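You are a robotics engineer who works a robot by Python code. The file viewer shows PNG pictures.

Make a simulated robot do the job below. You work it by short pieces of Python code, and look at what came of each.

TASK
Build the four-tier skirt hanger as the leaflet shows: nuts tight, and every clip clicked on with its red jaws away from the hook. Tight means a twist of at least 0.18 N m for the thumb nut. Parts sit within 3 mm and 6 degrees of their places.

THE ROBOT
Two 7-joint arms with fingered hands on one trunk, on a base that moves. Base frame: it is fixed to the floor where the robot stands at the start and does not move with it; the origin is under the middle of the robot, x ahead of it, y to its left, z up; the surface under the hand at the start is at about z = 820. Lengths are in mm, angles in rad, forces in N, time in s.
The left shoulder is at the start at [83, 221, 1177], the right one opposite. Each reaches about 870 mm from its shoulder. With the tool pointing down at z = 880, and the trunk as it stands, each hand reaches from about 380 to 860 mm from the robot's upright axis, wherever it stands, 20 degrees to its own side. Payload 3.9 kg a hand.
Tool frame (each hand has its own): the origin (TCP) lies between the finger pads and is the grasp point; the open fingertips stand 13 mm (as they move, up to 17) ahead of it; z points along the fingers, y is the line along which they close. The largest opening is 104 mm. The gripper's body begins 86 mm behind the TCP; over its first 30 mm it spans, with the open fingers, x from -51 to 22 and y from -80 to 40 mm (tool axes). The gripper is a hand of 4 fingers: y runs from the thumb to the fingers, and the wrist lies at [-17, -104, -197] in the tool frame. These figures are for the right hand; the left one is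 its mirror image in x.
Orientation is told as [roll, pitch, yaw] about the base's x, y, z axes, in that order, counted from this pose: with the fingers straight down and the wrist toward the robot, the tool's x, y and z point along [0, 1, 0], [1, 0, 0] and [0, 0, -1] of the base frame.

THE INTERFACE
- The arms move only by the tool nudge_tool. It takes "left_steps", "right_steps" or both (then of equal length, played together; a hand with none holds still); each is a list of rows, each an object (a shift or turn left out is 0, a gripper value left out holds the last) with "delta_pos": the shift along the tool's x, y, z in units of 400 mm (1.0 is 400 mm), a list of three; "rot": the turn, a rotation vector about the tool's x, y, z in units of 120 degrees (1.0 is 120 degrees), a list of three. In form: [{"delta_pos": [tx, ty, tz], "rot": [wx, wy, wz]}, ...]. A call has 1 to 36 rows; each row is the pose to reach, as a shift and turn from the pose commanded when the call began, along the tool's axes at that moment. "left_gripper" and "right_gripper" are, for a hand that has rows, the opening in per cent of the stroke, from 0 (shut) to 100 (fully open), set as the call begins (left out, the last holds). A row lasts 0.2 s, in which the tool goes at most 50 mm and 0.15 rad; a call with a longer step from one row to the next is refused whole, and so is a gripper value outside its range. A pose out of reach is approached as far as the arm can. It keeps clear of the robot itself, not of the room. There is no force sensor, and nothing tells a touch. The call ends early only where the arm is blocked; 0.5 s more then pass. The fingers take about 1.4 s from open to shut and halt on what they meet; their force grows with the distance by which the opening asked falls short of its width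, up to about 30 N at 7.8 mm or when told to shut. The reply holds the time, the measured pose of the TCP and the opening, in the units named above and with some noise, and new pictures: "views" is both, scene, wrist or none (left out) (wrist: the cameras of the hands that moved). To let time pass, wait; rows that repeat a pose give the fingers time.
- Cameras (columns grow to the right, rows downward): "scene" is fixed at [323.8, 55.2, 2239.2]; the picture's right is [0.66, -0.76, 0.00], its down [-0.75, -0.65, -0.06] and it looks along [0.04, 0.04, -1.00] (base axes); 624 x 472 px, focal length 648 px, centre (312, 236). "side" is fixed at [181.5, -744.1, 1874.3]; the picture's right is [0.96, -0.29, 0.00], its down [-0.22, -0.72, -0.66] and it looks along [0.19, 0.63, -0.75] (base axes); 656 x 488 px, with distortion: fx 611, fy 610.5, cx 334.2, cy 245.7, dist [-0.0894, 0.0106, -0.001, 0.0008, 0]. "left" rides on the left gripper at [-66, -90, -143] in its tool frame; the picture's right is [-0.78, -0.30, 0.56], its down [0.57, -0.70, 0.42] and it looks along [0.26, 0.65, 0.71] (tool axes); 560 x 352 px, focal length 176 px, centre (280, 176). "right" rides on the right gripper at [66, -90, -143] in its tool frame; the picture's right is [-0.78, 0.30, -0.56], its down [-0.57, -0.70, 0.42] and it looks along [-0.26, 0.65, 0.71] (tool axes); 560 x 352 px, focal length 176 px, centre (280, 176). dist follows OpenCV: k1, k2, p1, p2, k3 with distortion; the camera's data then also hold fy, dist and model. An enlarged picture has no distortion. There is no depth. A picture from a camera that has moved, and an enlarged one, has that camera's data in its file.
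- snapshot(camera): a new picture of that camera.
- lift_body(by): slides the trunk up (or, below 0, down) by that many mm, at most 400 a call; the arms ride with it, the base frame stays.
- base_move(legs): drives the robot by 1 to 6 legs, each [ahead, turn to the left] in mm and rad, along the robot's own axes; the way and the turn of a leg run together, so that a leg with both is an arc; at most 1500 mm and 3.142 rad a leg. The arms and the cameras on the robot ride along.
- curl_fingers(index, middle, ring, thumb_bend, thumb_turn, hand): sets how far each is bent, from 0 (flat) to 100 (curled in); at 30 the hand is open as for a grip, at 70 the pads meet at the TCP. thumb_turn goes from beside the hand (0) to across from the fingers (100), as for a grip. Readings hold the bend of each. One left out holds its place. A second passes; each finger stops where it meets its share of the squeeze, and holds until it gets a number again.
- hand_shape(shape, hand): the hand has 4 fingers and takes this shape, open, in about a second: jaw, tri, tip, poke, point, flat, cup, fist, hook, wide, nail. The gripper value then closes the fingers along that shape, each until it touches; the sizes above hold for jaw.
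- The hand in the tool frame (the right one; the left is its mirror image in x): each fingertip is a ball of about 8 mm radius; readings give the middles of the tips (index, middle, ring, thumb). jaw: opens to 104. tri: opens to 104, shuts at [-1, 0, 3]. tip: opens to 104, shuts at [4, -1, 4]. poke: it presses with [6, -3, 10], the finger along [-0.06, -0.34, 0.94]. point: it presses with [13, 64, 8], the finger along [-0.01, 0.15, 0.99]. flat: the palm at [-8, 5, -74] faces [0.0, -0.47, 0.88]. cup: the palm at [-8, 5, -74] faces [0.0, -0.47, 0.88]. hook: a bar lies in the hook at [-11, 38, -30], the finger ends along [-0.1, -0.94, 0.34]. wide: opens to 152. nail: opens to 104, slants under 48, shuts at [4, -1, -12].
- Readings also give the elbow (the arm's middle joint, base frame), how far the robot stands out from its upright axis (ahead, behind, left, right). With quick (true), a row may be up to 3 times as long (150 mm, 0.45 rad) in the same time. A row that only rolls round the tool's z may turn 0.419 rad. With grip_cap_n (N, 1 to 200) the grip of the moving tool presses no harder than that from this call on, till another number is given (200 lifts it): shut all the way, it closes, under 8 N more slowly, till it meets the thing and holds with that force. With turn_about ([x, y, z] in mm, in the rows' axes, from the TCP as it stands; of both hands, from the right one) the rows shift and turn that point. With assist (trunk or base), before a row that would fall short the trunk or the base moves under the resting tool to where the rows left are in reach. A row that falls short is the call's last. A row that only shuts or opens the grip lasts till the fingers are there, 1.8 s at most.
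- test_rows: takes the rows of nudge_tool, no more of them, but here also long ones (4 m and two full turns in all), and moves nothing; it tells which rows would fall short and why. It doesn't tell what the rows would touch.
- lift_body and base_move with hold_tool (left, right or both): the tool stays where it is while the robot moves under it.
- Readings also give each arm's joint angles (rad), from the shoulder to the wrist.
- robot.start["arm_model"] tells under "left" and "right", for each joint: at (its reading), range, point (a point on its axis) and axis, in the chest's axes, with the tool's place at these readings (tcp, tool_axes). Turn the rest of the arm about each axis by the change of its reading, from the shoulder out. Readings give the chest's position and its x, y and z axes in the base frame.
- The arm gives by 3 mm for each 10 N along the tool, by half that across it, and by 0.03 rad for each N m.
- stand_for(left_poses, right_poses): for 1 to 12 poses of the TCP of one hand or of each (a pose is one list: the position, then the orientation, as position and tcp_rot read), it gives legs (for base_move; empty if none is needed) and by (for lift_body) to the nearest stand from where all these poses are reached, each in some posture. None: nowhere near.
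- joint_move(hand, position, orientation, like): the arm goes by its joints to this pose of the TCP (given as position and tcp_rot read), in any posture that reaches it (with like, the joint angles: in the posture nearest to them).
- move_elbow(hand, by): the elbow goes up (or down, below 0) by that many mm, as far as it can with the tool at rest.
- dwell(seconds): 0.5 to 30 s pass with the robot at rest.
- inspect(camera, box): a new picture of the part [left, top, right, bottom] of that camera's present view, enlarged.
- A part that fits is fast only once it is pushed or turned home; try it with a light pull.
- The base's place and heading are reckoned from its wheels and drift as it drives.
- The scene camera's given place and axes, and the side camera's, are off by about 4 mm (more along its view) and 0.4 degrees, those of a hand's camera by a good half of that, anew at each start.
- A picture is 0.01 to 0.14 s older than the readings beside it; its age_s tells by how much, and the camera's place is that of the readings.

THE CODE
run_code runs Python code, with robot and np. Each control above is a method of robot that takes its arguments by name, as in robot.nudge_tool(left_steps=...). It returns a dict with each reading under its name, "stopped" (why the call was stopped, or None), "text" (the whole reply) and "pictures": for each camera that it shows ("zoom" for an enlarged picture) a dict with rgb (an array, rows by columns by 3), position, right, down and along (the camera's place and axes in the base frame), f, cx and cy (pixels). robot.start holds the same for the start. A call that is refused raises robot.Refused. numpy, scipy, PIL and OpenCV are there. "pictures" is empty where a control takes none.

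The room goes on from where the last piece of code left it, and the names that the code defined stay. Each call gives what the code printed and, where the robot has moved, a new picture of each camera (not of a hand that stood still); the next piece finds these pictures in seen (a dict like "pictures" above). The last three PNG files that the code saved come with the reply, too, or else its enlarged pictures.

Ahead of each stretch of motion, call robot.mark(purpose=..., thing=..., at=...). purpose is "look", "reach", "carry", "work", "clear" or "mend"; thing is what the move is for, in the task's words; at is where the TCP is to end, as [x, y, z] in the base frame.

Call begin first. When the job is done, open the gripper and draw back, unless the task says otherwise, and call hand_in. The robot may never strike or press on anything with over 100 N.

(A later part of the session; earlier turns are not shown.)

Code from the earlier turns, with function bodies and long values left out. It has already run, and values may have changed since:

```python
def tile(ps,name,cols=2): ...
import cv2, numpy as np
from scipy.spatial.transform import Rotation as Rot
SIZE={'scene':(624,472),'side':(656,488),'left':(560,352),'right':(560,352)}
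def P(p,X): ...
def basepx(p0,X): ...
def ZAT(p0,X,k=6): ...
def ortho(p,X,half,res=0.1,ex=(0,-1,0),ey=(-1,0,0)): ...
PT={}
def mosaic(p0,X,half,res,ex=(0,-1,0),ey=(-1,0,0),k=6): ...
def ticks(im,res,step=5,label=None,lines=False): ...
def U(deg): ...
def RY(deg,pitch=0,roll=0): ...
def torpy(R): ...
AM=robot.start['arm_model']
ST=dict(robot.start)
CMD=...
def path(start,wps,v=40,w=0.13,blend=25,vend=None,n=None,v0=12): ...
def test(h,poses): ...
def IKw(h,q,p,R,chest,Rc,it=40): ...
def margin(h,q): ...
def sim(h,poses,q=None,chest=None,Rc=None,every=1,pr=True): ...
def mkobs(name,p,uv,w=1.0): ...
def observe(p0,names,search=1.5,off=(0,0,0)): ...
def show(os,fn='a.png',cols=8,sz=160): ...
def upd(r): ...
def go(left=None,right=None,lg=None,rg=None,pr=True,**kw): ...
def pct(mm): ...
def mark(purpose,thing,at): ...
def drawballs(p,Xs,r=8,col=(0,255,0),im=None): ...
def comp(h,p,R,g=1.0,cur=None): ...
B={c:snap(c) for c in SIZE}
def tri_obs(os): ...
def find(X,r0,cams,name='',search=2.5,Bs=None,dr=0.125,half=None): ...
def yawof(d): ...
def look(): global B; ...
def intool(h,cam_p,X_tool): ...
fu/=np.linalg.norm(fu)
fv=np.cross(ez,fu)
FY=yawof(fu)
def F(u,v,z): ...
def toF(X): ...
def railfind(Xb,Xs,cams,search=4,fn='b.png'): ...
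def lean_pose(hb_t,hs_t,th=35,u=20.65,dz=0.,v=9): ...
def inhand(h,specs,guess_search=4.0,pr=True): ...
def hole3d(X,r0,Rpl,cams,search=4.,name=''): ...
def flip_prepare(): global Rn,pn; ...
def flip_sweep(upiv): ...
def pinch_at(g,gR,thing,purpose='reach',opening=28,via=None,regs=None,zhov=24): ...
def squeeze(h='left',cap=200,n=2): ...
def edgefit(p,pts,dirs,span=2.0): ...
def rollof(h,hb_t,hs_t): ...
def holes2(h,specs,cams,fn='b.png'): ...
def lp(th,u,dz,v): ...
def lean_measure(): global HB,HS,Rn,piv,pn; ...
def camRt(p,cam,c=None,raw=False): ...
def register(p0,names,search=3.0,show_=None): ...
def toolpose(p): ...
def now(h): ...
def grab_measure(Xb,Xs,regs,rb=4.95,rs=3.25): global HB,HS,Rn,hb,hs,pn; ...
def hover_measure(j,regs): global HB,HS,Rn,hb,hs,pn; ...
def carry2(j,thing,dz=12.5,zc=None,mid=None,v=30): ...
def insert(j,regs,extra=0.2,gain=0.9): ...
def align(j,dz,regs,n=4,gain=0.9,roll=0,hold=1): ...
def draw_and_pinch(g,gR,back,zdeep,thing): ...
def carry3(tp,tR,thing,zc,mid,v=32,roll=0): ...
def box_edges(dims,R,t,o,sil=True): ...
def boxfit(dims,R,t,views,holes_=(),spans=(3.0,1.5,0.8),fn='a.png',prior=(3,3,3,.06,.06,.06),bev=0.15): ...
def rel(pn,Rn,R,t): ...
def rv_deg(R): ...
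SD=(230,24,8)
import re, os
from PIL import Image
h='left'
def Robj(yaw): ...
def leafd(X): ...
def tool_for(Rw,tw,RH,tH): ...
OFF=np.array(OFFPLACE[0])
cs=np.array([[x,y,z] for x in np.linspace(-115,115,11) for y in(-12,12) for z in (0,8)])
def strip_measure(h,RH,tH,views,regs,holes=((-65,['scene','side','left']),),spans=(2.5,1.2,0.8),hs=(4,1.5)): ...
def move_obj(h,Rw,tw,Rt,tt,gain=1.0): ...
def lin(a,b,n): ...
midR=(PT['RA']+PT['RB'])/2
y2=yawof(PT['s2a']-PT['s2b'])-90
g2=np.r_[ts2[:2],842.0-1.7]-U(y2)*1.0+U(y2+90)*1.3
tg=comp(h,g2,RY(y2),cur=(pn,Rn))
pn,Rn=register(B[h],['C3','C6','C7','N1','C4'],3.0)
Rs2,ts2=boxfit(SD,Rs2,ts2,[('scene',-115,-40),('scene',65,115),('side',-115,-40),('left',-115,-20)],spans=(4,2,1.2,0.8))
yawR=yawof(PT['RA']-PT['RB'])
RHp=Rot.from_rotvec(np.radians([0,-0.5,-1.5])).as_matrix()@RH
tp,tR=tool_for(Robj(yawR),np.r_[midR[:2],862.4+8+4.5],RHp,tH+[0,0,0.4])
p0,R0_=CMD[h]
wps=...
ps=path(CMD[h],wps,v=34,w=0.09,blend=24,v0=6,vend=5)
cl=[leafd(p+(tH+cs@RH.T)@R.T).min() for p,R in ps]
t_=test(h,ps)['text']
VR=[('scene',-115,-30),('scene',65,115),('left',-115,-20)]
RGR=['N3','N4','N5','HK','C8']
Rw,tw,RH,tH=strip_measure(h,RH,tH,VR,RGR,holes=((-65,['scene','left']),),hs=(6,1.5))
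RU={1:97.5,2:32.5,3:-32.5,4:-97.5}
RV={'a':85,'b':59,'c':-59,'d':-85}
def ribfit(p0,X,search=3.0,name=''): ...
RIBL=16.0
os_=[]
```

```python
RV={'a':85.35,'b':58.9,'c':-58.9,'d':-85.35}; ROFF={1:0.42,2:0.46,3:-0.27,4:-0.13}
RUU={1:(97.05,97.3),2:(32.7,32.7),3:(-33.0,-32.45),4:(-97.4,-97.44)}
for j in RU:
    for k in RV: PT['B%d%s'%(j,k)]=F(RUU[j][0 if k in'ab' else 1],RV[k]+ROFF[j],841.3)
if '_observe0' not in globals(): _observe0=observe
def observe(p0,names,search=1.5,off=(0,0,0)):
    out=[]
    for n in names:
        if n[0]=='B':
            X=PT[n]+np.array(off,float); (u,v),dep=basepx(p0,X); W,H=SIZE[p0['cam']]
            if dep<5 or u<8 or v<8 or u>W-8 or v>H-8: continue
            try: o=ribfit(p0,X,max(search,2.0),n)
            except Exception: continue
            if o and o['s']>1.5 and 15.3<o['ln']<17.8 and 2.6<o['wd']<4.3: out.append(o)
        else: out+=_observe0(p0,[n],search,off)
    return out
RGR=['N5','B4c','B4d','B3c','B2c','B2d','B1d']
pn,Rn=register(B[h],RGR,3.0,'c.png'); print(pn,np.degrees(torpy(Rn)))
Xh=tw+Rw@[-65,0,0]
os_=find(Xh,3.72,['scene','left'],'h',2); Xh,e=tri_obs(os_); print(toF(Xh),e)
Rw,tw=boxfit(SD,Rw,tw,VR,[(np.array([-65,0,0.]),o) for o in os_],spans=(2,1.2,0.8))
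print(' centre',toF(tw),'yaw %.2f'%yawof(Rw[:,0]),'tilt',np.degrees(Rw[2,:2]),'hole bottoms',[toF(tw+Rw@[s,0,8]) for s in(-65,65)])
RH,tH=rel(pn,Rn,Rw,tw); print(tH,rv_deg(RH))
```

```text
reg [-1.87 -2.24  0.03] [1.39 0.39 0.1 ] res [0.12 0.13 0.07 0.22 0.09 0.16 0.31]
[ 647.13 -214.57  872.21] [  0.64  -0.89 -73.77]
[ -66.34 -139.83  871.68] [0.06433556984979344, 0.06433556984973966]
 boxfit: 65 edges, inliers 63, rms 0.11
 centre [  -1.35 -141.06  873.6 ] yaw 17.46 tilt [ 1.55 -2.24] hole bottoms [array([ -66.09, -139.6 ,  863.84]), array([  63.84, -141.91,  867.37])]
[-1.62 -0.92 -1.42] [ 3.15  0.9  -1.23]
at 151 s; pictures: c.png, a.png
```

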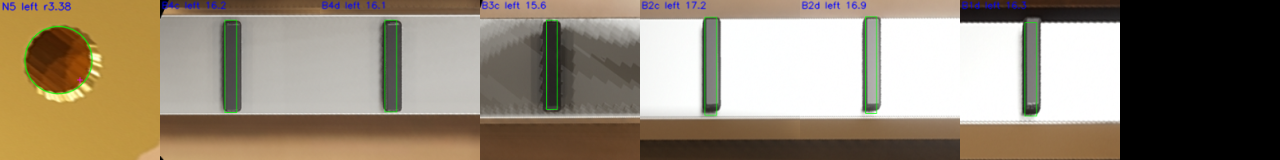

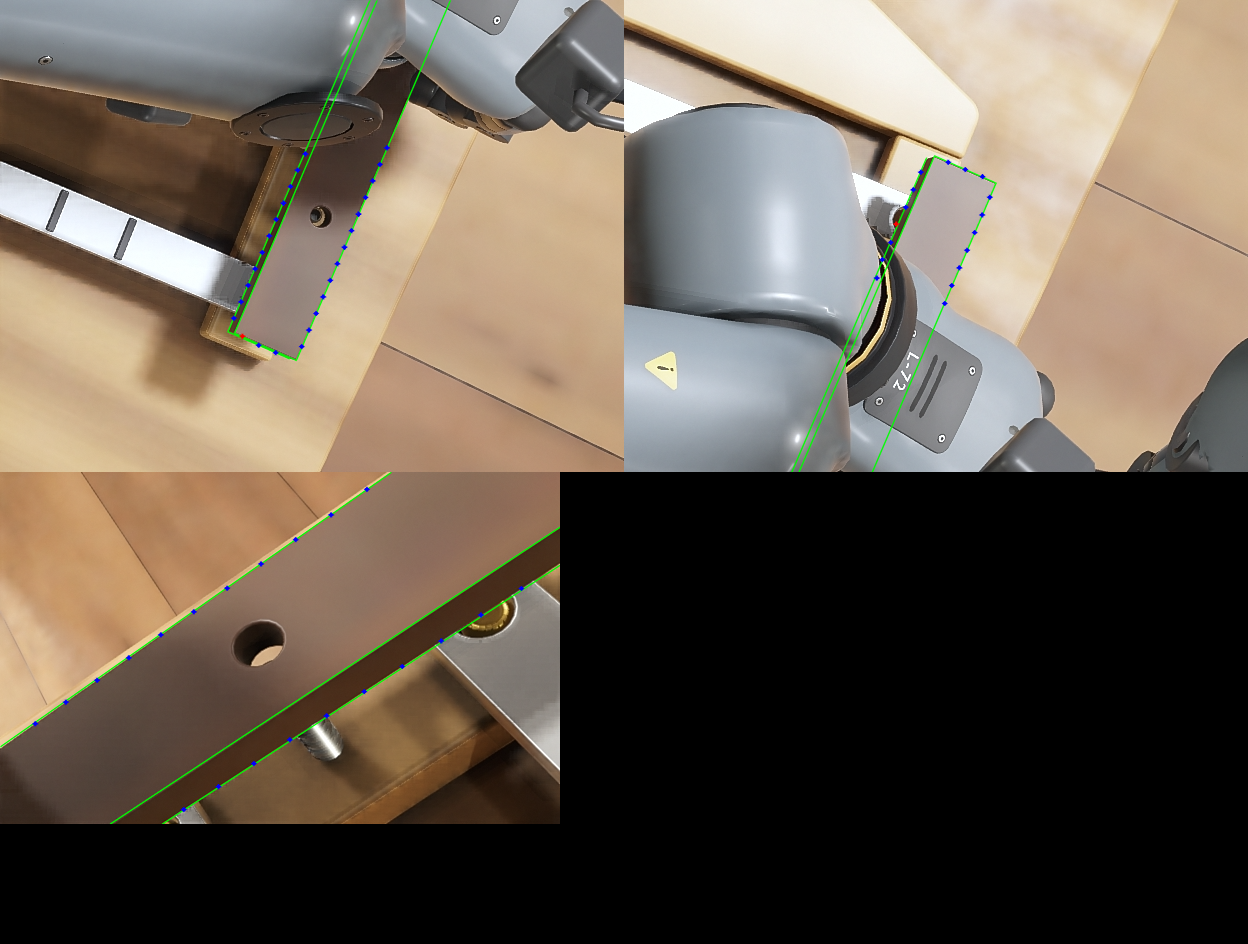

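```python
Rt=Rot.from_rotvec(U(yawR)*0).as_matrix()@Robj(yawR)
# keep half of the (uncertain) roll
roll=np.arcsin(Rw[2,1]); Rt=Robj(yawR)@Rot.from_rotvec([0.5*(-roll),0,0]).as_matrix(); print(np.degrees(Rt[2,:2]))
tgt=move_obj(h,Rw,tw,Rt,np.r_[midR[:2],862.3+8+1.6])
go(left=lin(CMD[h],tgt,4)+[tgt])
Rw,tw,RH,tH=strip_measure(h,RH,tH,VR,RGR,holes=((-65,['scene','left']),),hs=(3,1.5))
```

```text
[ 0.   -1.12]
t=151.7 left [ 649.  -212.5  869.7] rpy [ -0.8   -2.01 -72.94] | meas-cmd [-1.68 -1.22 -1.91] mrad [ 2.54 -0.45 -4.03] | open 16.5
 reg [-0.34 -2.03  0.62] [0.56 0.37 0.94] res [0.12 0.09 0.12 0.3  0.08 0.15 0.43]
 boxfit: 66 edges, inliers 63, rms 0.08
 centre [   0.46 -139.72  871.92] yaw 18.27 tilt [ 0.14 -1.26] hole bottoms [array([ -64.52, -139.31,  863.77]), array([  65.48, -139.78,  864.08])]
 in hand [-1.65 -0.78 -1.2 ] [ 3.27  0.86 -1.23]
at 152 s; pictures: scene, side, b.png, a.png
```

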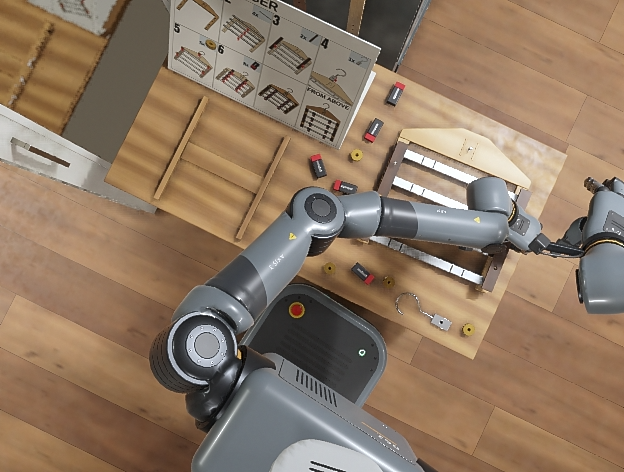

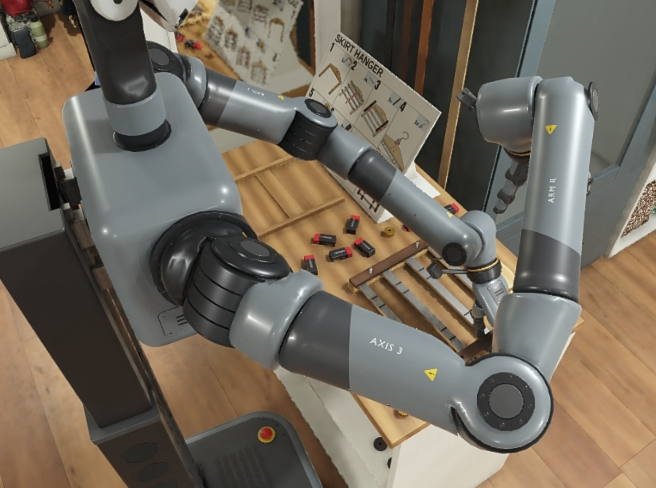

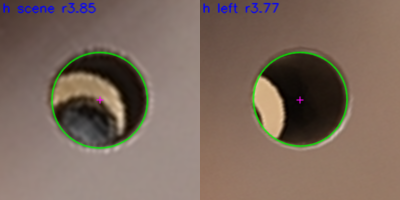

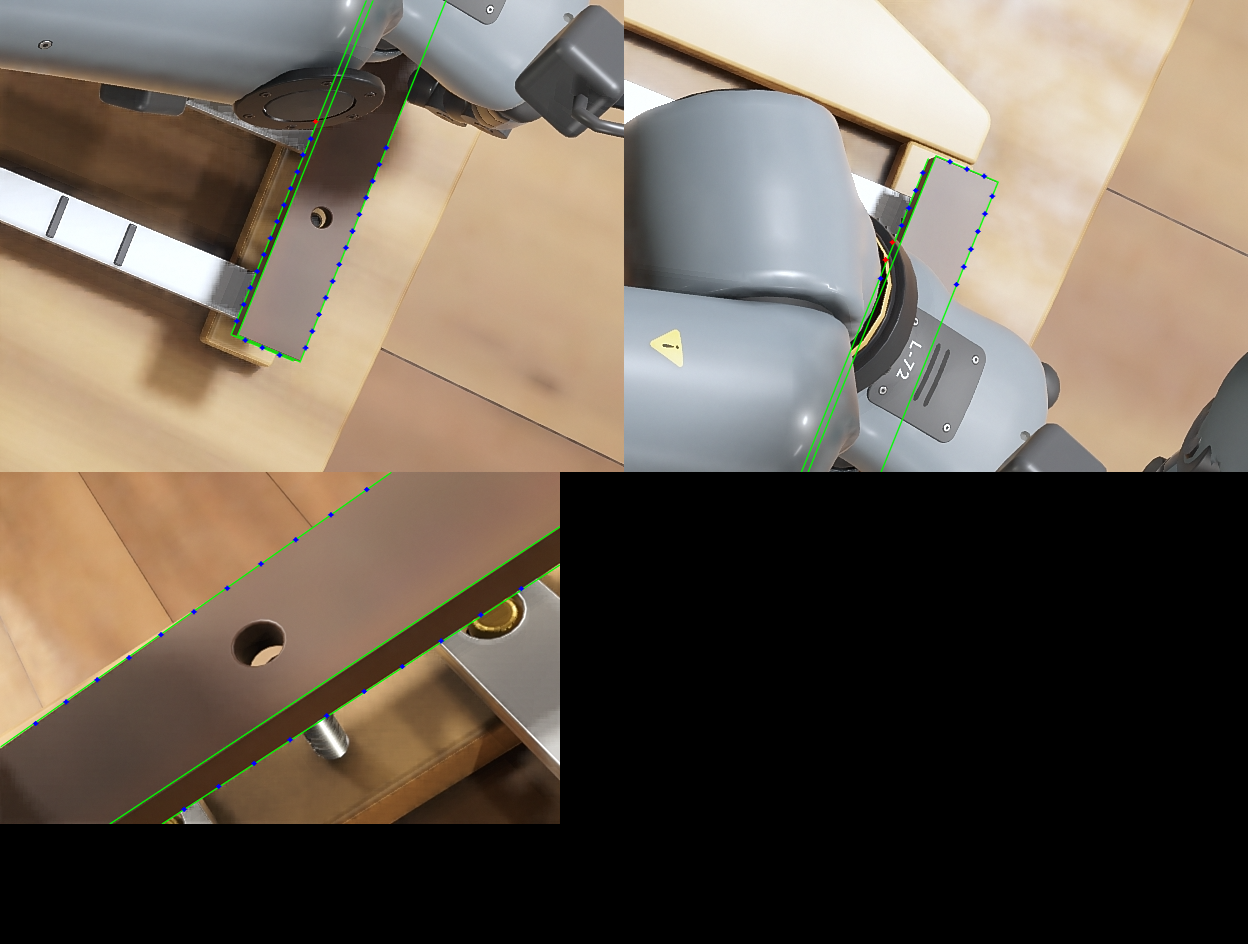

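```python
Rt=Robj(yawR)@Rot.from_rotvec([-0.7*np.arcsin(Rw[2,1]),0,0]).as_matrix()
t1=move_obj(h,Rw,tw,Rt,np.r_[midR[:2],862.3+8+0.6],gain=0.7)
t2=(t1[0]-[0,0,8],t1[1])
go(left=lin(CMD[h],t1,2)+lin(t1,t2,4))
Rw,tw,RH,tH=strip_measure(h,RH,tH,VR,RGR,holes=())
```

```text
t=153.2 left [ 648.7 -212.4  861.7] rpy [ -1.26  -2.06 -72.59] | meas-cmd [-1.67 -0.67 -1.19] mrad [ 4.09  6.75 -1.17] | open 16.4
 reg [ 0.65 -1.42  0.58] [1.61 0.23 0.69] res [0.1  0.11 0.14 0.28 0.06 0.13 0.41]
 boxfit: 64 edges, inliers 63, rms 0.10
 centre [   0.04 -140.99  863.37] yaw 18.50 tilt [-0.6  -1.86] hole bottoms [array([ -65.04, -140.75,  856.06]), array([  64.95, -140.7 ,  854.69])]
 in hand [-1.5  -0.81 -1.25] [ 3.99  0.59 -0.99]
at 153 s; pictures: scene, left, side, a.png
```

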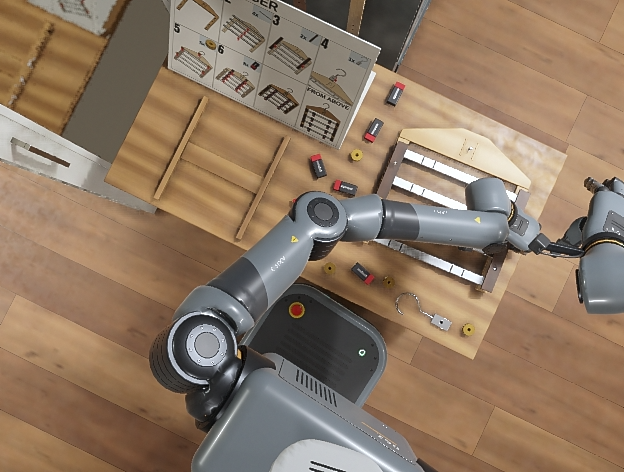

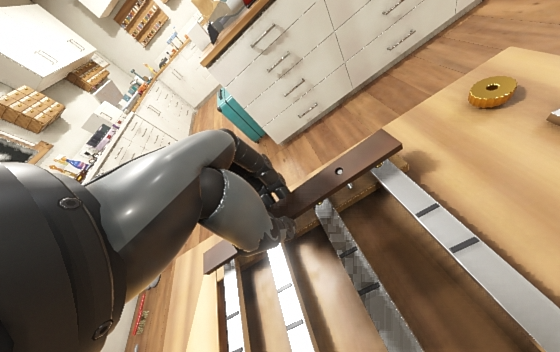

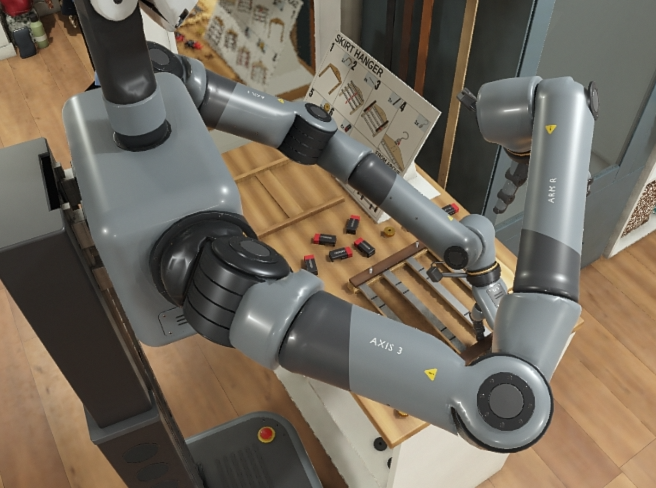

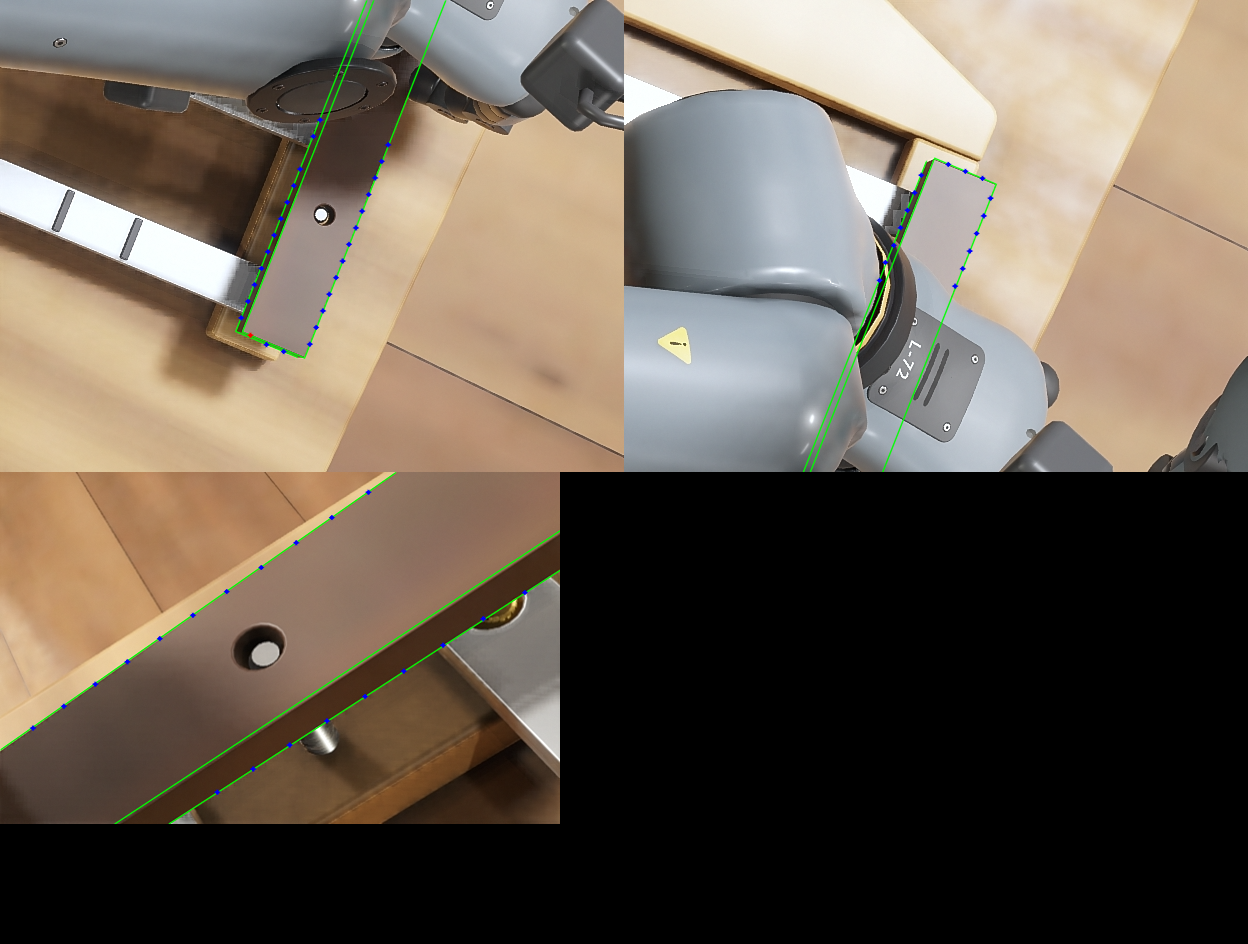

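```python
t1=move_obj(h,Rw,tw,Robj(yawR)@Rot.from_rotvec([-np.arcsin(Rw[2,1]),0,0]).as_matrix(),np.r_[midR[:2]+0.25*(tw[:2]-midR[:2]),849.2])
t1=(t1[0],Rot.from_matrix([t1[1],CMD[h][1]]).mean().as_matrix())
go(left=lin(CMD[h],t1,5))
Rw,tw,RH,tH=strip_measure(h,RH,tH,VR,RGR,holes=())
os.replace('a.png','c.png') if hasattr(os,'replace') else None
hy=103.0
im=mosaic(B['scene'],PT['HK']+U(hy)*45-[0,0,4],(75,45),0.12,ex=-U(hy),ey=-U(hy-90)); Image.fromarray(ticks(im,0.12,10)).save('b.png')
```

```text
t=154.5 left [ 647.6 -211.2  847.9] rpy [ -0.63  -2.35 -72.54] | meas-cmd [-2.44  0.02 -0.86] mrad [ 0.95 -0.25  0.24] | open 16.4
 reg [-1.13 -1.06 -0.33] [1.57 1.03 0.77] res [0.09 0.12 0.31 0.36 0.08 0.14 0.38]
 boxfit: 64 edges, inliers 62, rms 0.08
 centre [   1.48 -139.9   848.1 ] yaw 18.35 tilt [-0.65  0.21] hole bottoms [array([ -63.6 , -139.78,  840.84]), array([  66.39, -140.08,  839.36])]
 in hand [-0.61 -0.7   0.01] [ 2.23 -0.1  -0.87]
at 155 s; pictures: scene, left, side, c.png, b.png
```

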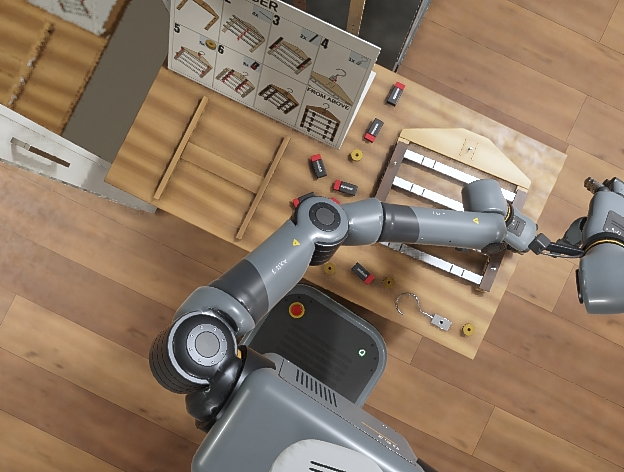

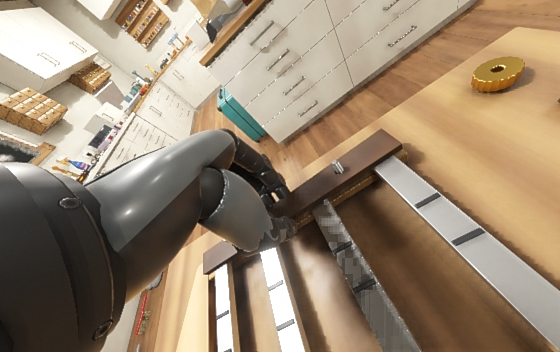

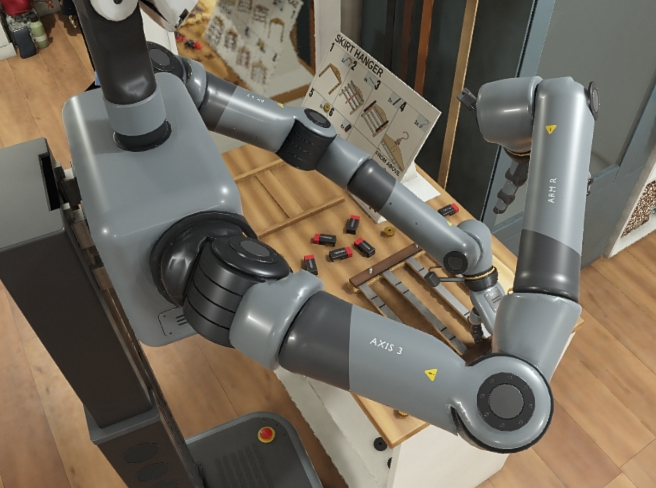

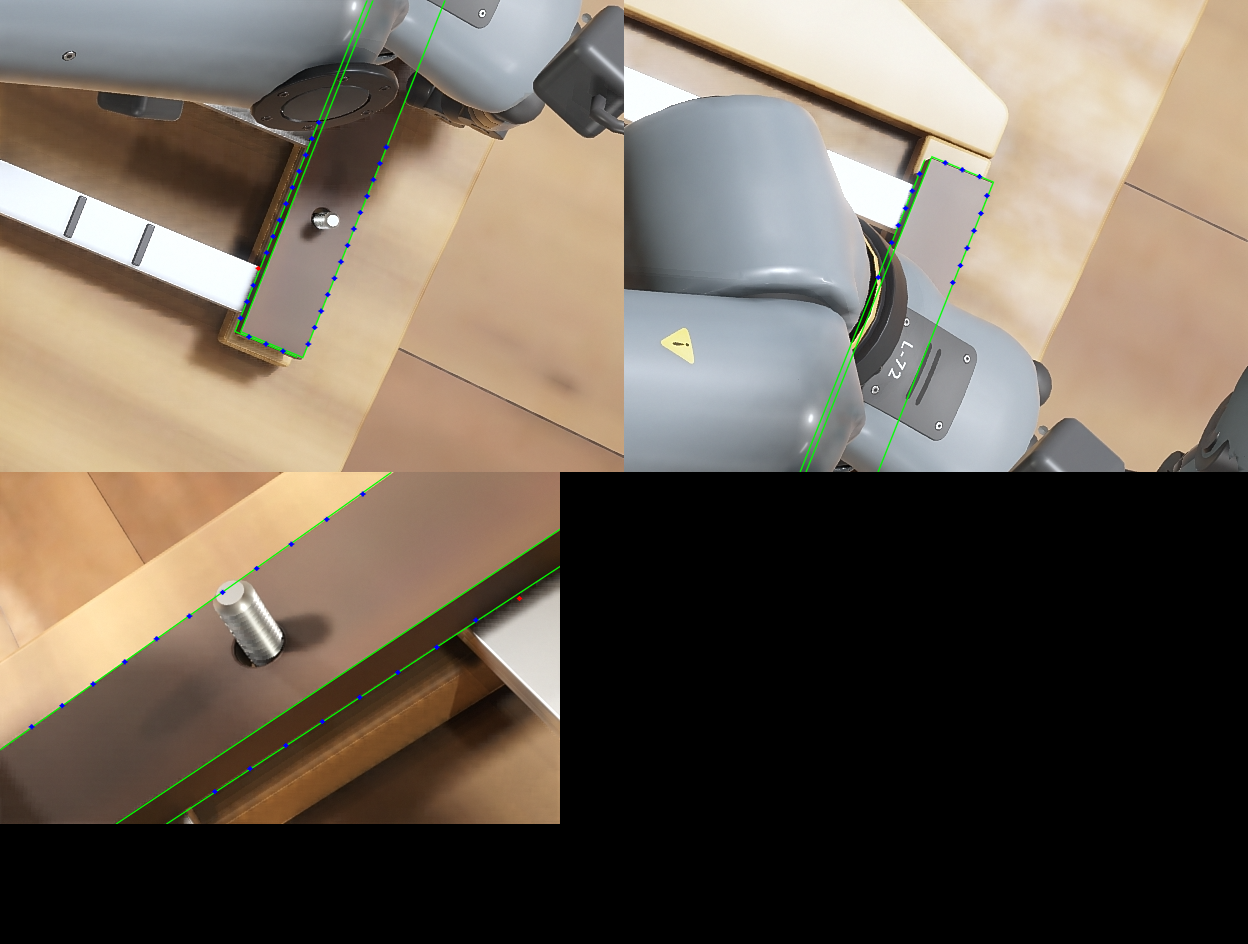

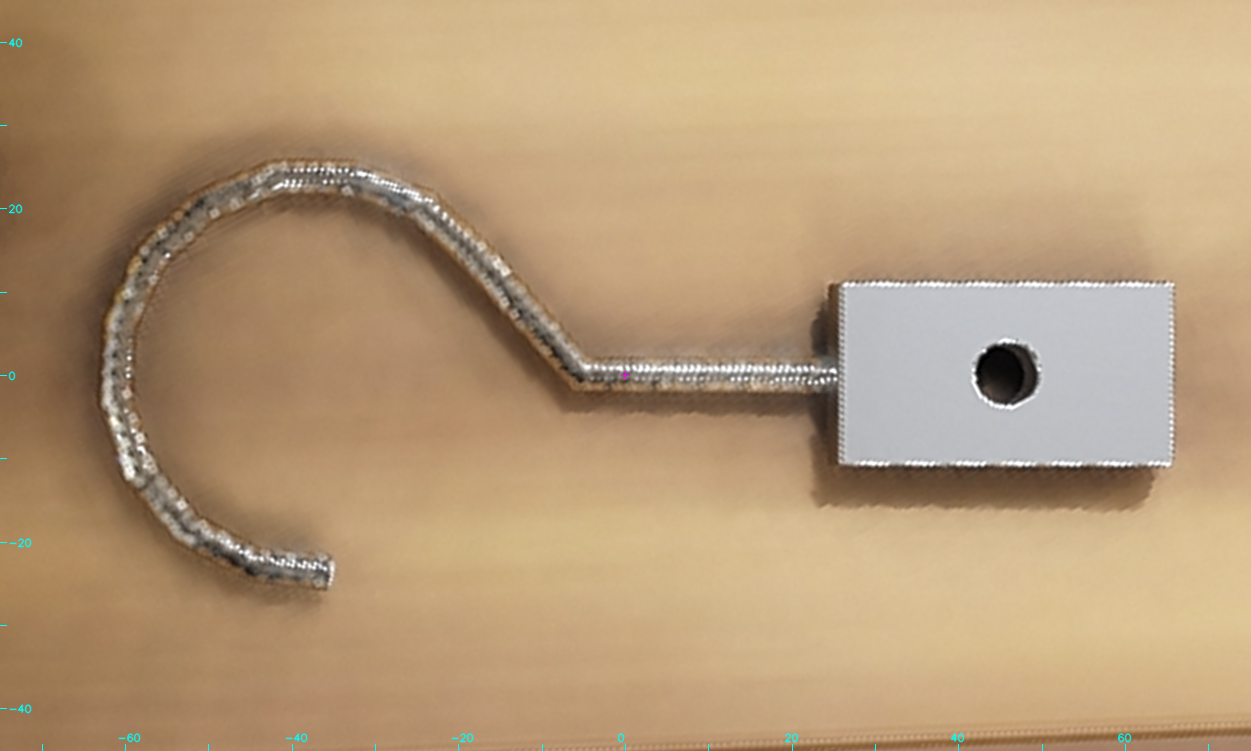

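```python
Rc=np.array(ST['chest axes']).T; ch0=np.array(ST['chest position'])
print(np.array(AM['left']['range']),np.array(AM['right']['range']))
QL=np.array([-0.14,1.41,-0.76,2.0,0.29,-0.39,0.82])
def yawrange(h,X,dz,q0,y0,pitch=0):
    ch=ch0+[0,0,dz]; q=q0.copy()
    for _ in range(6): q,e,ea,pts=IKw(h,q,X,RY(y0,pitch),ch,Rc)
    if e>1 or ea>.01: return None
    out=[]
    for s in(-1,1):
        qq=q.copy(); y=y0
        while abs(y-y0)<300:
            q2,e,ea,pts=IKw(h,qq,X,RY(y+s*6,pitch),ch,Rc)
            if e>1 or ea>.01 or margin(h,q2)[0]<0.05: break
            qq=q2; y+=s*6
        out.append(y)
    return out
QRm=np.array([0.14,1.41,0.76,2.0,-0.29,-0.39,-0.82])
import time
t0=time.time()
for dz in(0,-60,-120,-165):
    print(dz,'L',{n:yawrange('left',np.r_[PT[n][:2],858],dz,QL,-10) for n in('LA','LB','H','RA','RB')},'\n    R',{n:yawrange('right',np.r_[PT[n][:2],858],dz,QRm,25) for n in('LA','LB','H','RA','RB')})
print(time.time()-t0)
```

```text
[[-1.15  2.97]
 [-0.4   2.57]
 [-2.57  2.57]
 [ 0.03  2.51]
 [-2.86  2.86]
 [-2.01  2.01]
 [-3.    3.  ]] [[-1.15  2.97]
 [-0.4   2.57]
 [-2.57  2.57]
 [ 0.03  2.51]
 [-2.86  2.86]
 [-2.01  2.01]
 [-3.    3.  ]]
0 L {'LA': [-136, 140], 'LB': [-250, 110], 'H': [-52, 44], 'RA': [-58, 20], 'RB': [-118, 50]} 
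    R {'LA': None, 'LB': None, 'H': None, 'RA': None, 'RB': None}
-60 L {'LA': [-208, 110], 'LB': [-256, 98], 'H': [-70, 62], 'RA': [-76, 38], 'RB': [-130, 62]} 
    R {'LA': None, 'LB': None, 'H': None, 'RA': None, 'RB': None}
-120 L {'LA': [-214, 68], 'LB': [-256, 86], 'H': [-82, 74], 'RA': [-88, 50], 'RB': [-142, 80]} 
    R {'LA': None, 'LB': None, 'H': None, 'RA': None, 'RB': None}
-165 L {'LA': [-214, 104], 'LB': [-250, 74], 'H': [-88, 80], 'RA': [-94, 56], 'RB': [-154, 38]} 
    R {'LA': None, 'LB': None, 'H': None, 'RA': None, 'RB': None}
11.451427698135376
at 155 s; pictures: none, as the robot has not moved
```

```python
qr=np.array(ST['right_joint angles'])
for dz in(0,-60,-120,-165):
    print(dz,'R normal',{n:yawrange('right',np.r_[PT[n][:2],858],dz,QL,25) for n in('LA','LB','H','RA','RB')},'\n    R flipped',{n:yawrange('right',np.r_[PT[n][:2],858],dz,qr,10) for n in('LA','LB','H','RA','RB')})
for h_ in('left','right'):
    print(h_,np.round(AM[h_]['point'],0).tolist(),np.round(AM[h_]['axis'],2).tolist(),AM[h_]['tcp'],AM[h_]['at'])
```

```text
0 R normal {'LA': [-41, 109], 'LB': [-71, 205], 'H': [-29, 67], 'RA': [-101, 109], 'RB': [-113, 241]} 
    R flipped {'LA': [-32, 52], 'LB': [-92, 148], 'H': [-20, 28], 'RA': [-92, 34], 'RB': [10, 100]}
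-60 R normal {'LA': [-53, 127], 'LB': [-47, 259], 'H': [-47, 85], 'RA': [-119, 133], 'RB': [-95, 247]} 
    R flipped {'LA': [-50, 58], 'LB': [-290, 166], 'H': [-38, 34], 'RA': [-110, 34], 'RB': [-290, 88]}
-120 R normal {'LA': [-65, 139], 'LB': [-35, 265], 'H': [-59, 97], 'RA': [-65, 151], 'RB': [-47, 247]} 
    R flipped {'LA': [-62, 58], 'LB': [-290, 76], 'H': [-50, 34], 'RA': [-128, 34], 'RB': [-290, 46]}
-165 R normal {'LA': [-47, 145], 'LB': [-5, 265], 'H': [-65, 103], 'RA': [-107, 169], 'RB': [-35, 247]} 
    R flipped {'LA': [-68, 58], 'LB': [-290, 76], 'H': [-56, 34], 'RA': [-140, 34], 'RB': [-290, 40]}
left [[70.0, 154.0, 0.0], [83.0, 222.0, 5.0], [114.0, 301.0, -11.0], [214.0, 478.0, -34.0], [289.0, 410.0, 16.0], [435.0, 270.0, 144.0], [468.0, 270.0, 100.0]] [[0.0, -0.96, -0.3], [0.77, -0.19, 0.61], [-0.36, -0.92, 0.18], [0.32, -0.3, -0.9], [-0.46, 0.77, -0.43], [-0.62, -0.63, -0.47], [-0.6, 0.0, 0.8]] [539.2, 252.8, -52.8] [0.68993, 1.26554, -0.24103, 2.23489, 1.15104, -1.6331, 0.88837]
right [[70.0, -154.0, 0.0], [87.0, -220.0, 9.0], [137.0, -290.0, -2.0], [277.0, -439.0, -15.0], [361.0, -380.0, 31.0], [455.0, -171.0, 103.0], [488.0, -171.0, 59.0]] [[-0.0, -0.96, 0.3], [-0.53, -0.25, -0.81], [0.58, -0.81, -0.13], [-0.26, -0.33, 0.91], [0.56, 0.72, 0.42], [-0.57, 0.7, -0.43], [0.6, 0.0, -0.8]] [559.1, -154.1, -93.9] [1.01281, 1.12556, -0.53756, 1.8867, -2.05862, 1.57254, -2.34502]
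at 155 s; pictures: none, as the robot has not moved
```

```python
HD=(40,22,8)
Rk,tk=boxfit(HD,Robj(hy),PT['HK'].copy(),[('scene',-20,20),('left',-20,20),('side',-20,20)][:1],spans=(2,1.2,0.8),prior=(3,3,.2,.003,.003,.06))
print(tk,yawof(Rk[:,0])); hy=yawof(Rk[:,0])
DZ=-130
gk=np.r_[tk[:2],825]+U(hy)*11
p0,R0_=CMD[h]
psA=path((p0+[0,0,50],R0_),[(np.r_[gk[:2],862-DZ],RY(hy-90))],v=45,w=0.14)
q,w_=sim(h,psA,every=4); print(w_)
pl=np.r_[(PT['H']+fu*15)[:2],830]
psB=path((np.r_[gk[:2],862],RY(hy-90)),[(gk,RY(hy-90)),(gk+[0,0,65],RY(hy-90)),(np.array([560,-90,895.]),RY(-25)),(pl+[0,0,50],RY(FY-90)),(pl,RY(FY-90))])
print(sim(h,psB,q=q,chest=ch0+[0,0,DZ],every=4))
mark('clear','cover strip',p0+[0,0,50])
go(left=[CMD[h]]*3,lg=pct(34))
go(left=path(CMD[h],[(p0+[-8,0,55],R0_)],v=30,v0=10,vend=14))
r=upd(robot.hand_shape(shape='nail',hand='left')); print(r['left_fingertips'],r['left_opening'],r['left_bend'])
```

```text
boxfit: 13 edges, inliers 13, rms 0.04
[ 426.67 -228.13  828.78] 102.85275663732033
3 [ 592. -213.  923.] -50 [ 0.94  0.38 -1.42  1.58  0.63 -0.74  0.59] elbow [ 363.  181. 1186.] 
7 [ 512. -215.  956.] -20 [ 0.71  0.32 -1.4   1.86  0.13 -1.31  1.21] elbow [ 316.  173. 1132.] 
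11 [ 442. -217.  985.] 6 [ 0.57  0.13 -1.45  1.92 -0.09 -1.82  1.56] elbow [ 283.  122. 1098.] 
13 [ 424. -217.  992.] 13 [ 0.49  0.06 -1.44  1.91 -0.18 -1.93  1.59] elbow [ 261.  102. 1085.] 
(0.08, 6, 13)
3 [ 459. -185.  891.] 3 [ 0.6   0.22 -1.35  2.06 -0.03 -1.84  1.44] elbow [290. 149. 977.] 
7 [560. -93. 894.] -25 [ 0.67  0.64 -1.09  2.11  0.41 -1.27  0.86] elbow [ 295.  262. 1033.] 
11 [685. -51. 886.] -53 [ 0.95  0.65 -1.05  1.6   1.16 -0.92 -0.04] elbow [ 353.  253. 1098.] 
15 [768. -24. 845.] -72 [ 1.22  0.23 -0.95  0.56  1.67 -1.07 -1.07] elbow [ 412.  123. 1133.] 
16 [768. -24. 830.] -72 [ 1.26  0.11 -0.82  0.34  1.6  -1.09 -1.2 ] elbow [ 414.   89. 1138.] ERR 2 0.00
(array([ 1.26,  0.11, -0.82,  0.34,  1.6 , -1.09, -1.2 ]), (-1.67, 4, 16))
t=156.1 left [ 647.8 -211.4  847.7] rpy [ -0.63  -2.35 -72.54] | meas-cmd [-2.24 -0.18 -1.06] mrad [ 0.95 -0.25  0.24] | open 34.1
t=157.1 left [ 639.7 -212.1  902. ] rpy [ -0.52  -2.35 -72.42] | meas-cmd [-2.34 -0.88 -1.76] mrad [ 1.55 -2.16  2.32] | open 34.1
[[-12.2, 57.2, 3.5], [11.4, -3.5, -41.1], [30.0, -7.2, -54.3], [-0.2, -59.8, 0.3]] 95.4 [32.0, 90.0, 95.0, 18.0, 98.0]
at 158 s; pictures: scene, left, side, a.png
```

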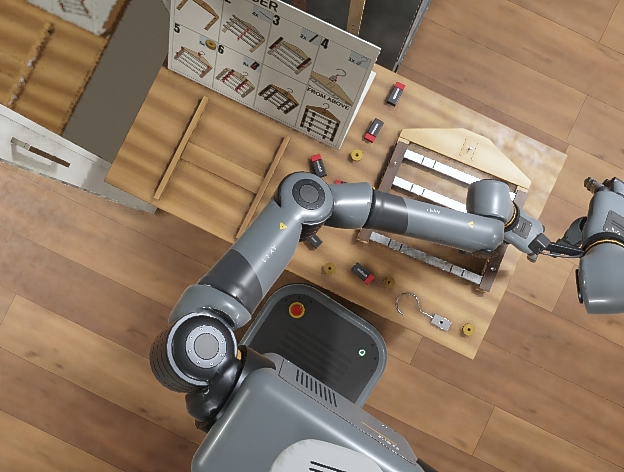

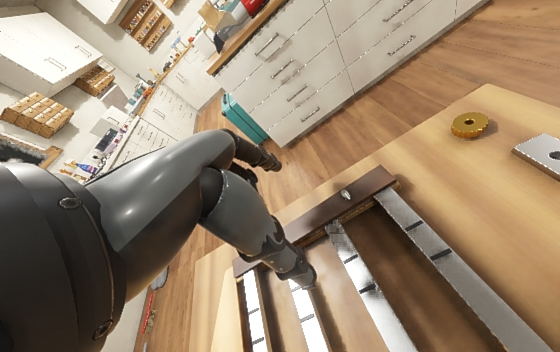

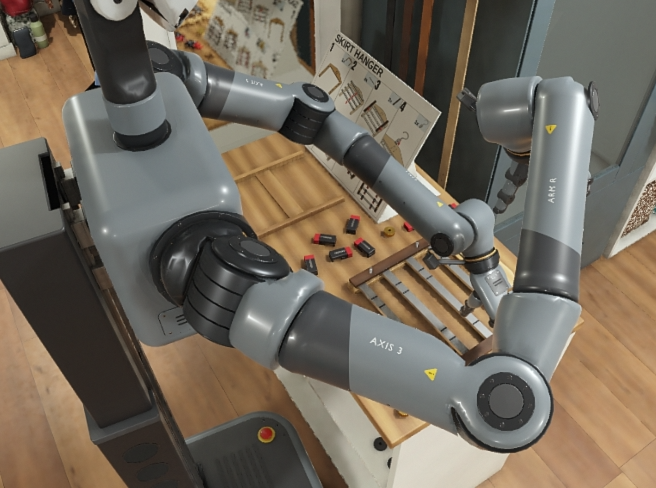

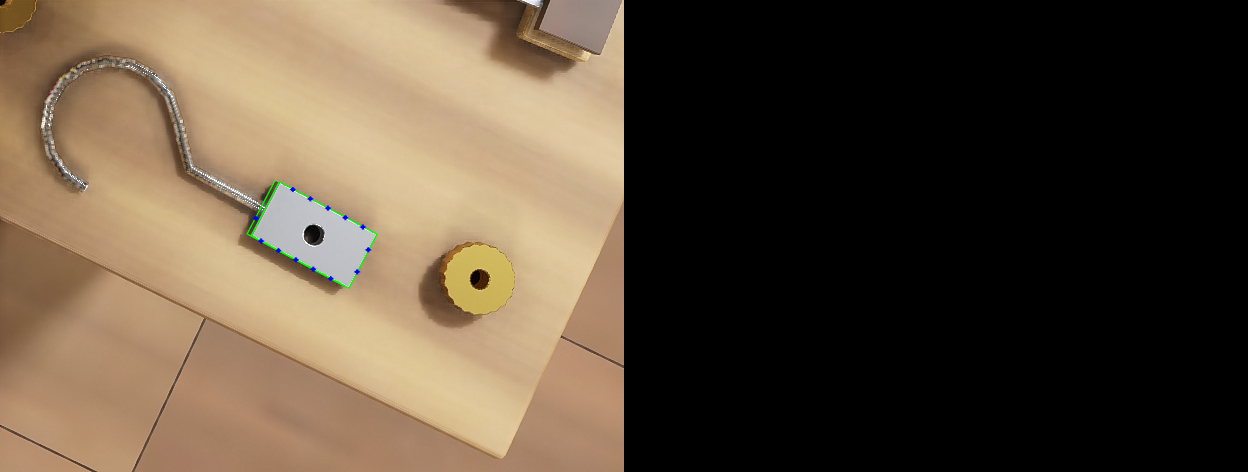

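```python
sync_p=CMD[h]
hov=(np.r_[gk[:2],850]-OFF+U(hy)*5,RY(hy-90))
ps=path(CMD[h],[(np.r_[gk[:2]+[30,0],890],RY(hy-98)),hov],v=45,w=0.14,blend=30,v0=12,vend=7)
t_=test(h,ps+[(hov[0]-[0,0,30],hov[1])])['text']; print(len(ps),t_[:200]); print(sim(h,ps,every=5))
assert 'every row' in t_
mark('reach','hook',gk)
go(left=ps,lg=pct(32))
print(ST['left_fingertips'],ST['left_opening'],ST['left_bend'],ST['left_joint angles'],ST['left_elbow'])
look(); pn,Rn=register(B[h],['N5','HK','B4d','B4c','RB','N4'],3.0,'c.png'); print(pn,np.degrees(torpy(Rn)))
tips=pn+np.array(ST['left_fingertips'])[[0,3]]@Rn.T
ims=[drawballs(ZAT(B[c],pn-[0,0,8],4 if c=='left' else 6),tips) for c in('left','scene','side')]
tile(ims,'a.png',3)
```

```text
14 every row is in reach
left fingertips at the last pose, as now bent (base frame): [[482.0, -211.0, 817.0], [417.0, -202.0, 865.0], [409.0, -184.0, 874.0], [364.0, -225.0, 819.0]]
4 [ 566. -214.  898.] -41 [ 0.79  0.34 -1.41  1.59  0.37 -0.84  0.8 ] elbow [ 334.  176. 1150.] 
9 [ 472. -217.  891.] -3 [ 0.47  0.16 -1.44  1.68 -0.17 -1.44  1.43] elbow [ 255.  133. 1084.] 
13 [ 425. -212.  850.] 13 [ 0.33  0.09 -1.51  1.57 -0.32 -1.56  1.7 ] elbow [ 216.  111. 1067.] 
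(array([ 0.33,  0.09, -1.51,  1.57, -0.32, -1.56,  1.7 ]), (0.45, 6, 13))
t=161.5 left [ 422.5 -212.   850.4] rpy [-0.11 -0.06 12.72] | meas-cmd [-2.11 -0.17  0.1 ] mrad [-1.73 -1.42 -2.32] | open 31.8
[[-9.3, 23.2, -12.5], [10.7, -3.0, -46.5], [30.0, -7.2, -54.3], [-0.1, -24.7, -11.8]] 31.8 [70.0, 93.0, 95.0, 50.0, 100.0] [0.309, 0.089, -1.501, 1.576, -0.342, -1.559, 1.679] [207.7, 109.7, 1062.0]
 reg [-0.29 -0.27 -0.76] [-0.74  0.07  0.81] res [0.01 0.12 0.09 0.16]
[ 422.09 -212.85  850.68] [-0.09 -0.05 12.69]
at 162 s; pictures: scene, left, side, c.png, a.png
```

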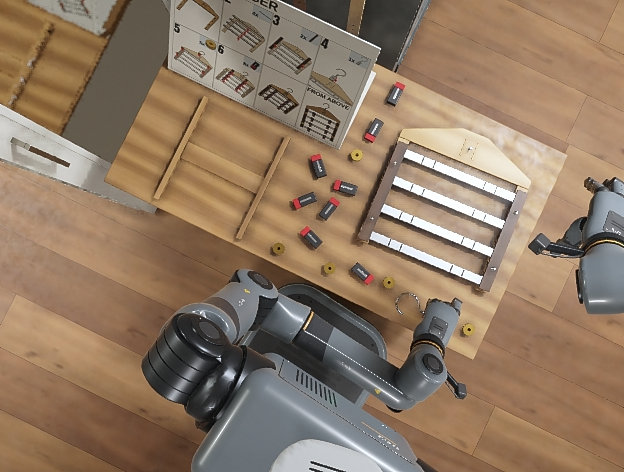

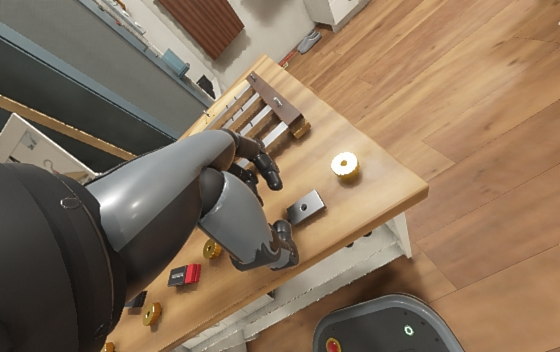

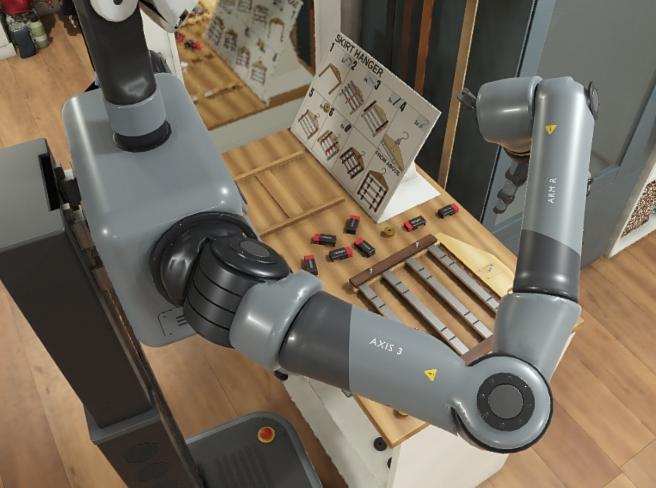

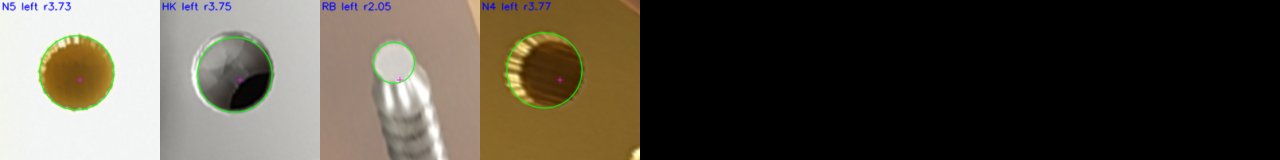

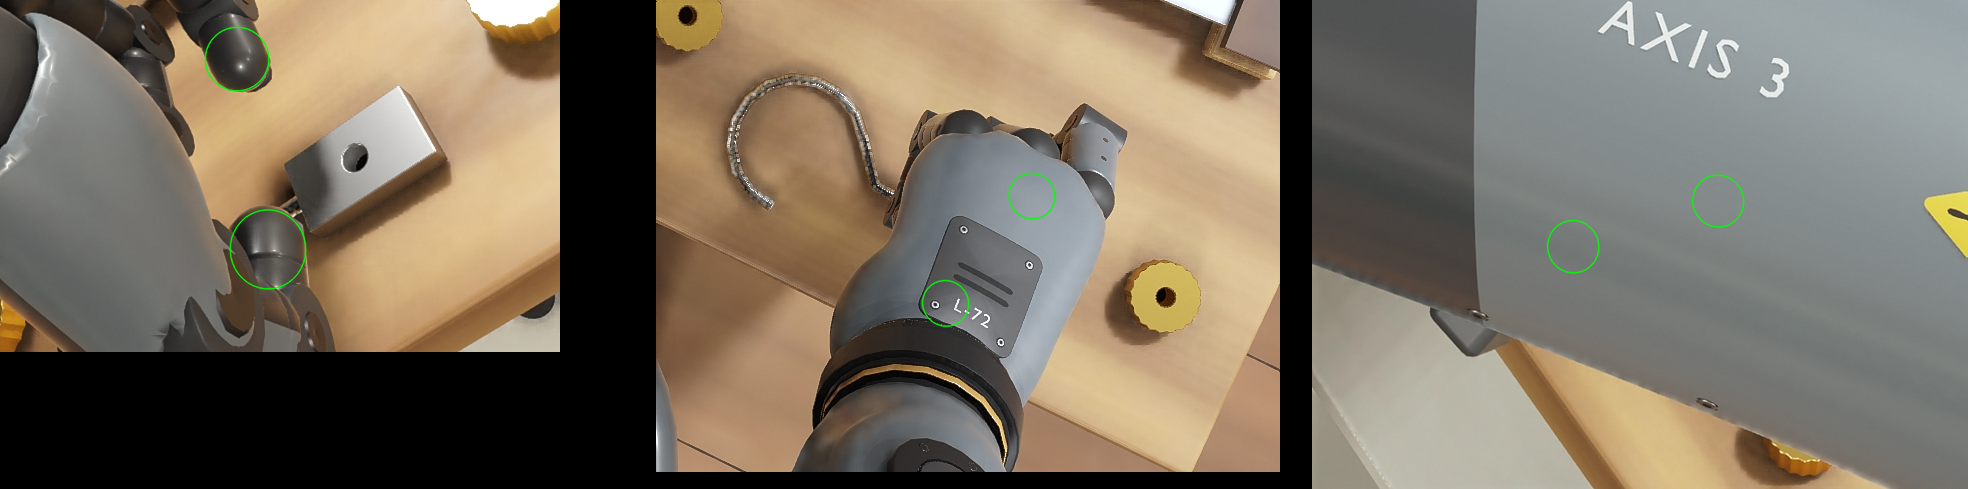

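```python
yk=hy-90+12.5; Rg=RY(yk)
g=np.r_[tk[:2],0]+U(hy)*11-Rg@np.array([-4.5,-0.75,0]); g[2]=818.0
tg=comp(h,g,Rg,cur=(pn,Rn))
ps=path(CMD[h],[(tg[0]+[0,0,14],tg[1]),tg],v=12,w=0.08,blend=6,v0=8,vend=3)
t_=test(h,ps)['text']; print(len(ps),t_[:200]); assert 'every row' in t_
go(left=ps)
print(ST['left_fingertips'],ST['left_opening'],ST['left_bend'])
look(); pn,Rn=register(B[h],['N5','HK','RB','N4'],3.0,'c.png'); print(pn,np.degrees(torpy(Rn)),g)
tips=pn+np.array(ST['left_fingertips'])[[0,3]]@Rn.T; print(tips,[( (t-tk)@U(hy),(t-tk)@U(hy-90)) for t in tips])
im=ZAT(B['left'],pn+[0,0,8],6); Image.fromarray(np.asarray(im['rgb']).astype(np.uint8)).resize((1120,704),Image.BICUBIC).save('a.png')
```

```text
5 every row is in reach
left fingertips at the last pose, as now bent (base frame): [[448.0, -210.0, 829.0], [416.0, -204.0, 863.0], [404.0, -188.0, 871.0], [401.0, -223.0, 830.0]]
t=163.0 left [ 422.8 -211.7  818.3] rpy [ 0.06  0.17 25.32] | meas-cmd [-2.7   0.29  0.68] mrad [-1.75  1.88 -3.4 ] | open 31.8
[[-9.3, 23.2, -12.5], [10.7, -3.0, -46.5], [30.0, -7.2, -54.3], [-0.1, -24.7, -11.8]] 31.8 [70.0, 93.0, 95.0, 50.0, 100.0]
 reg [-0.56 -0.57 -0.76] [-1.28 -1.57 -0.64] res [0.37 0.39 0.79 0.1 ]
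[ 422.58 -213.46  818.77] [ 0.09  0.07 25.31] [ 422.97 -213.01  818.  ]
[[ 447.55 -211.96  831.23]
 [ 400.32 -224.12  830.61]] [(np.float64(11.115473398373357), np.float64(23.954742954413945)), (np.float64(9.766194950790071), np.float64(-24.80310555017434))]
at 163 s; pictures: scene, left, side, c.png, a.png
```

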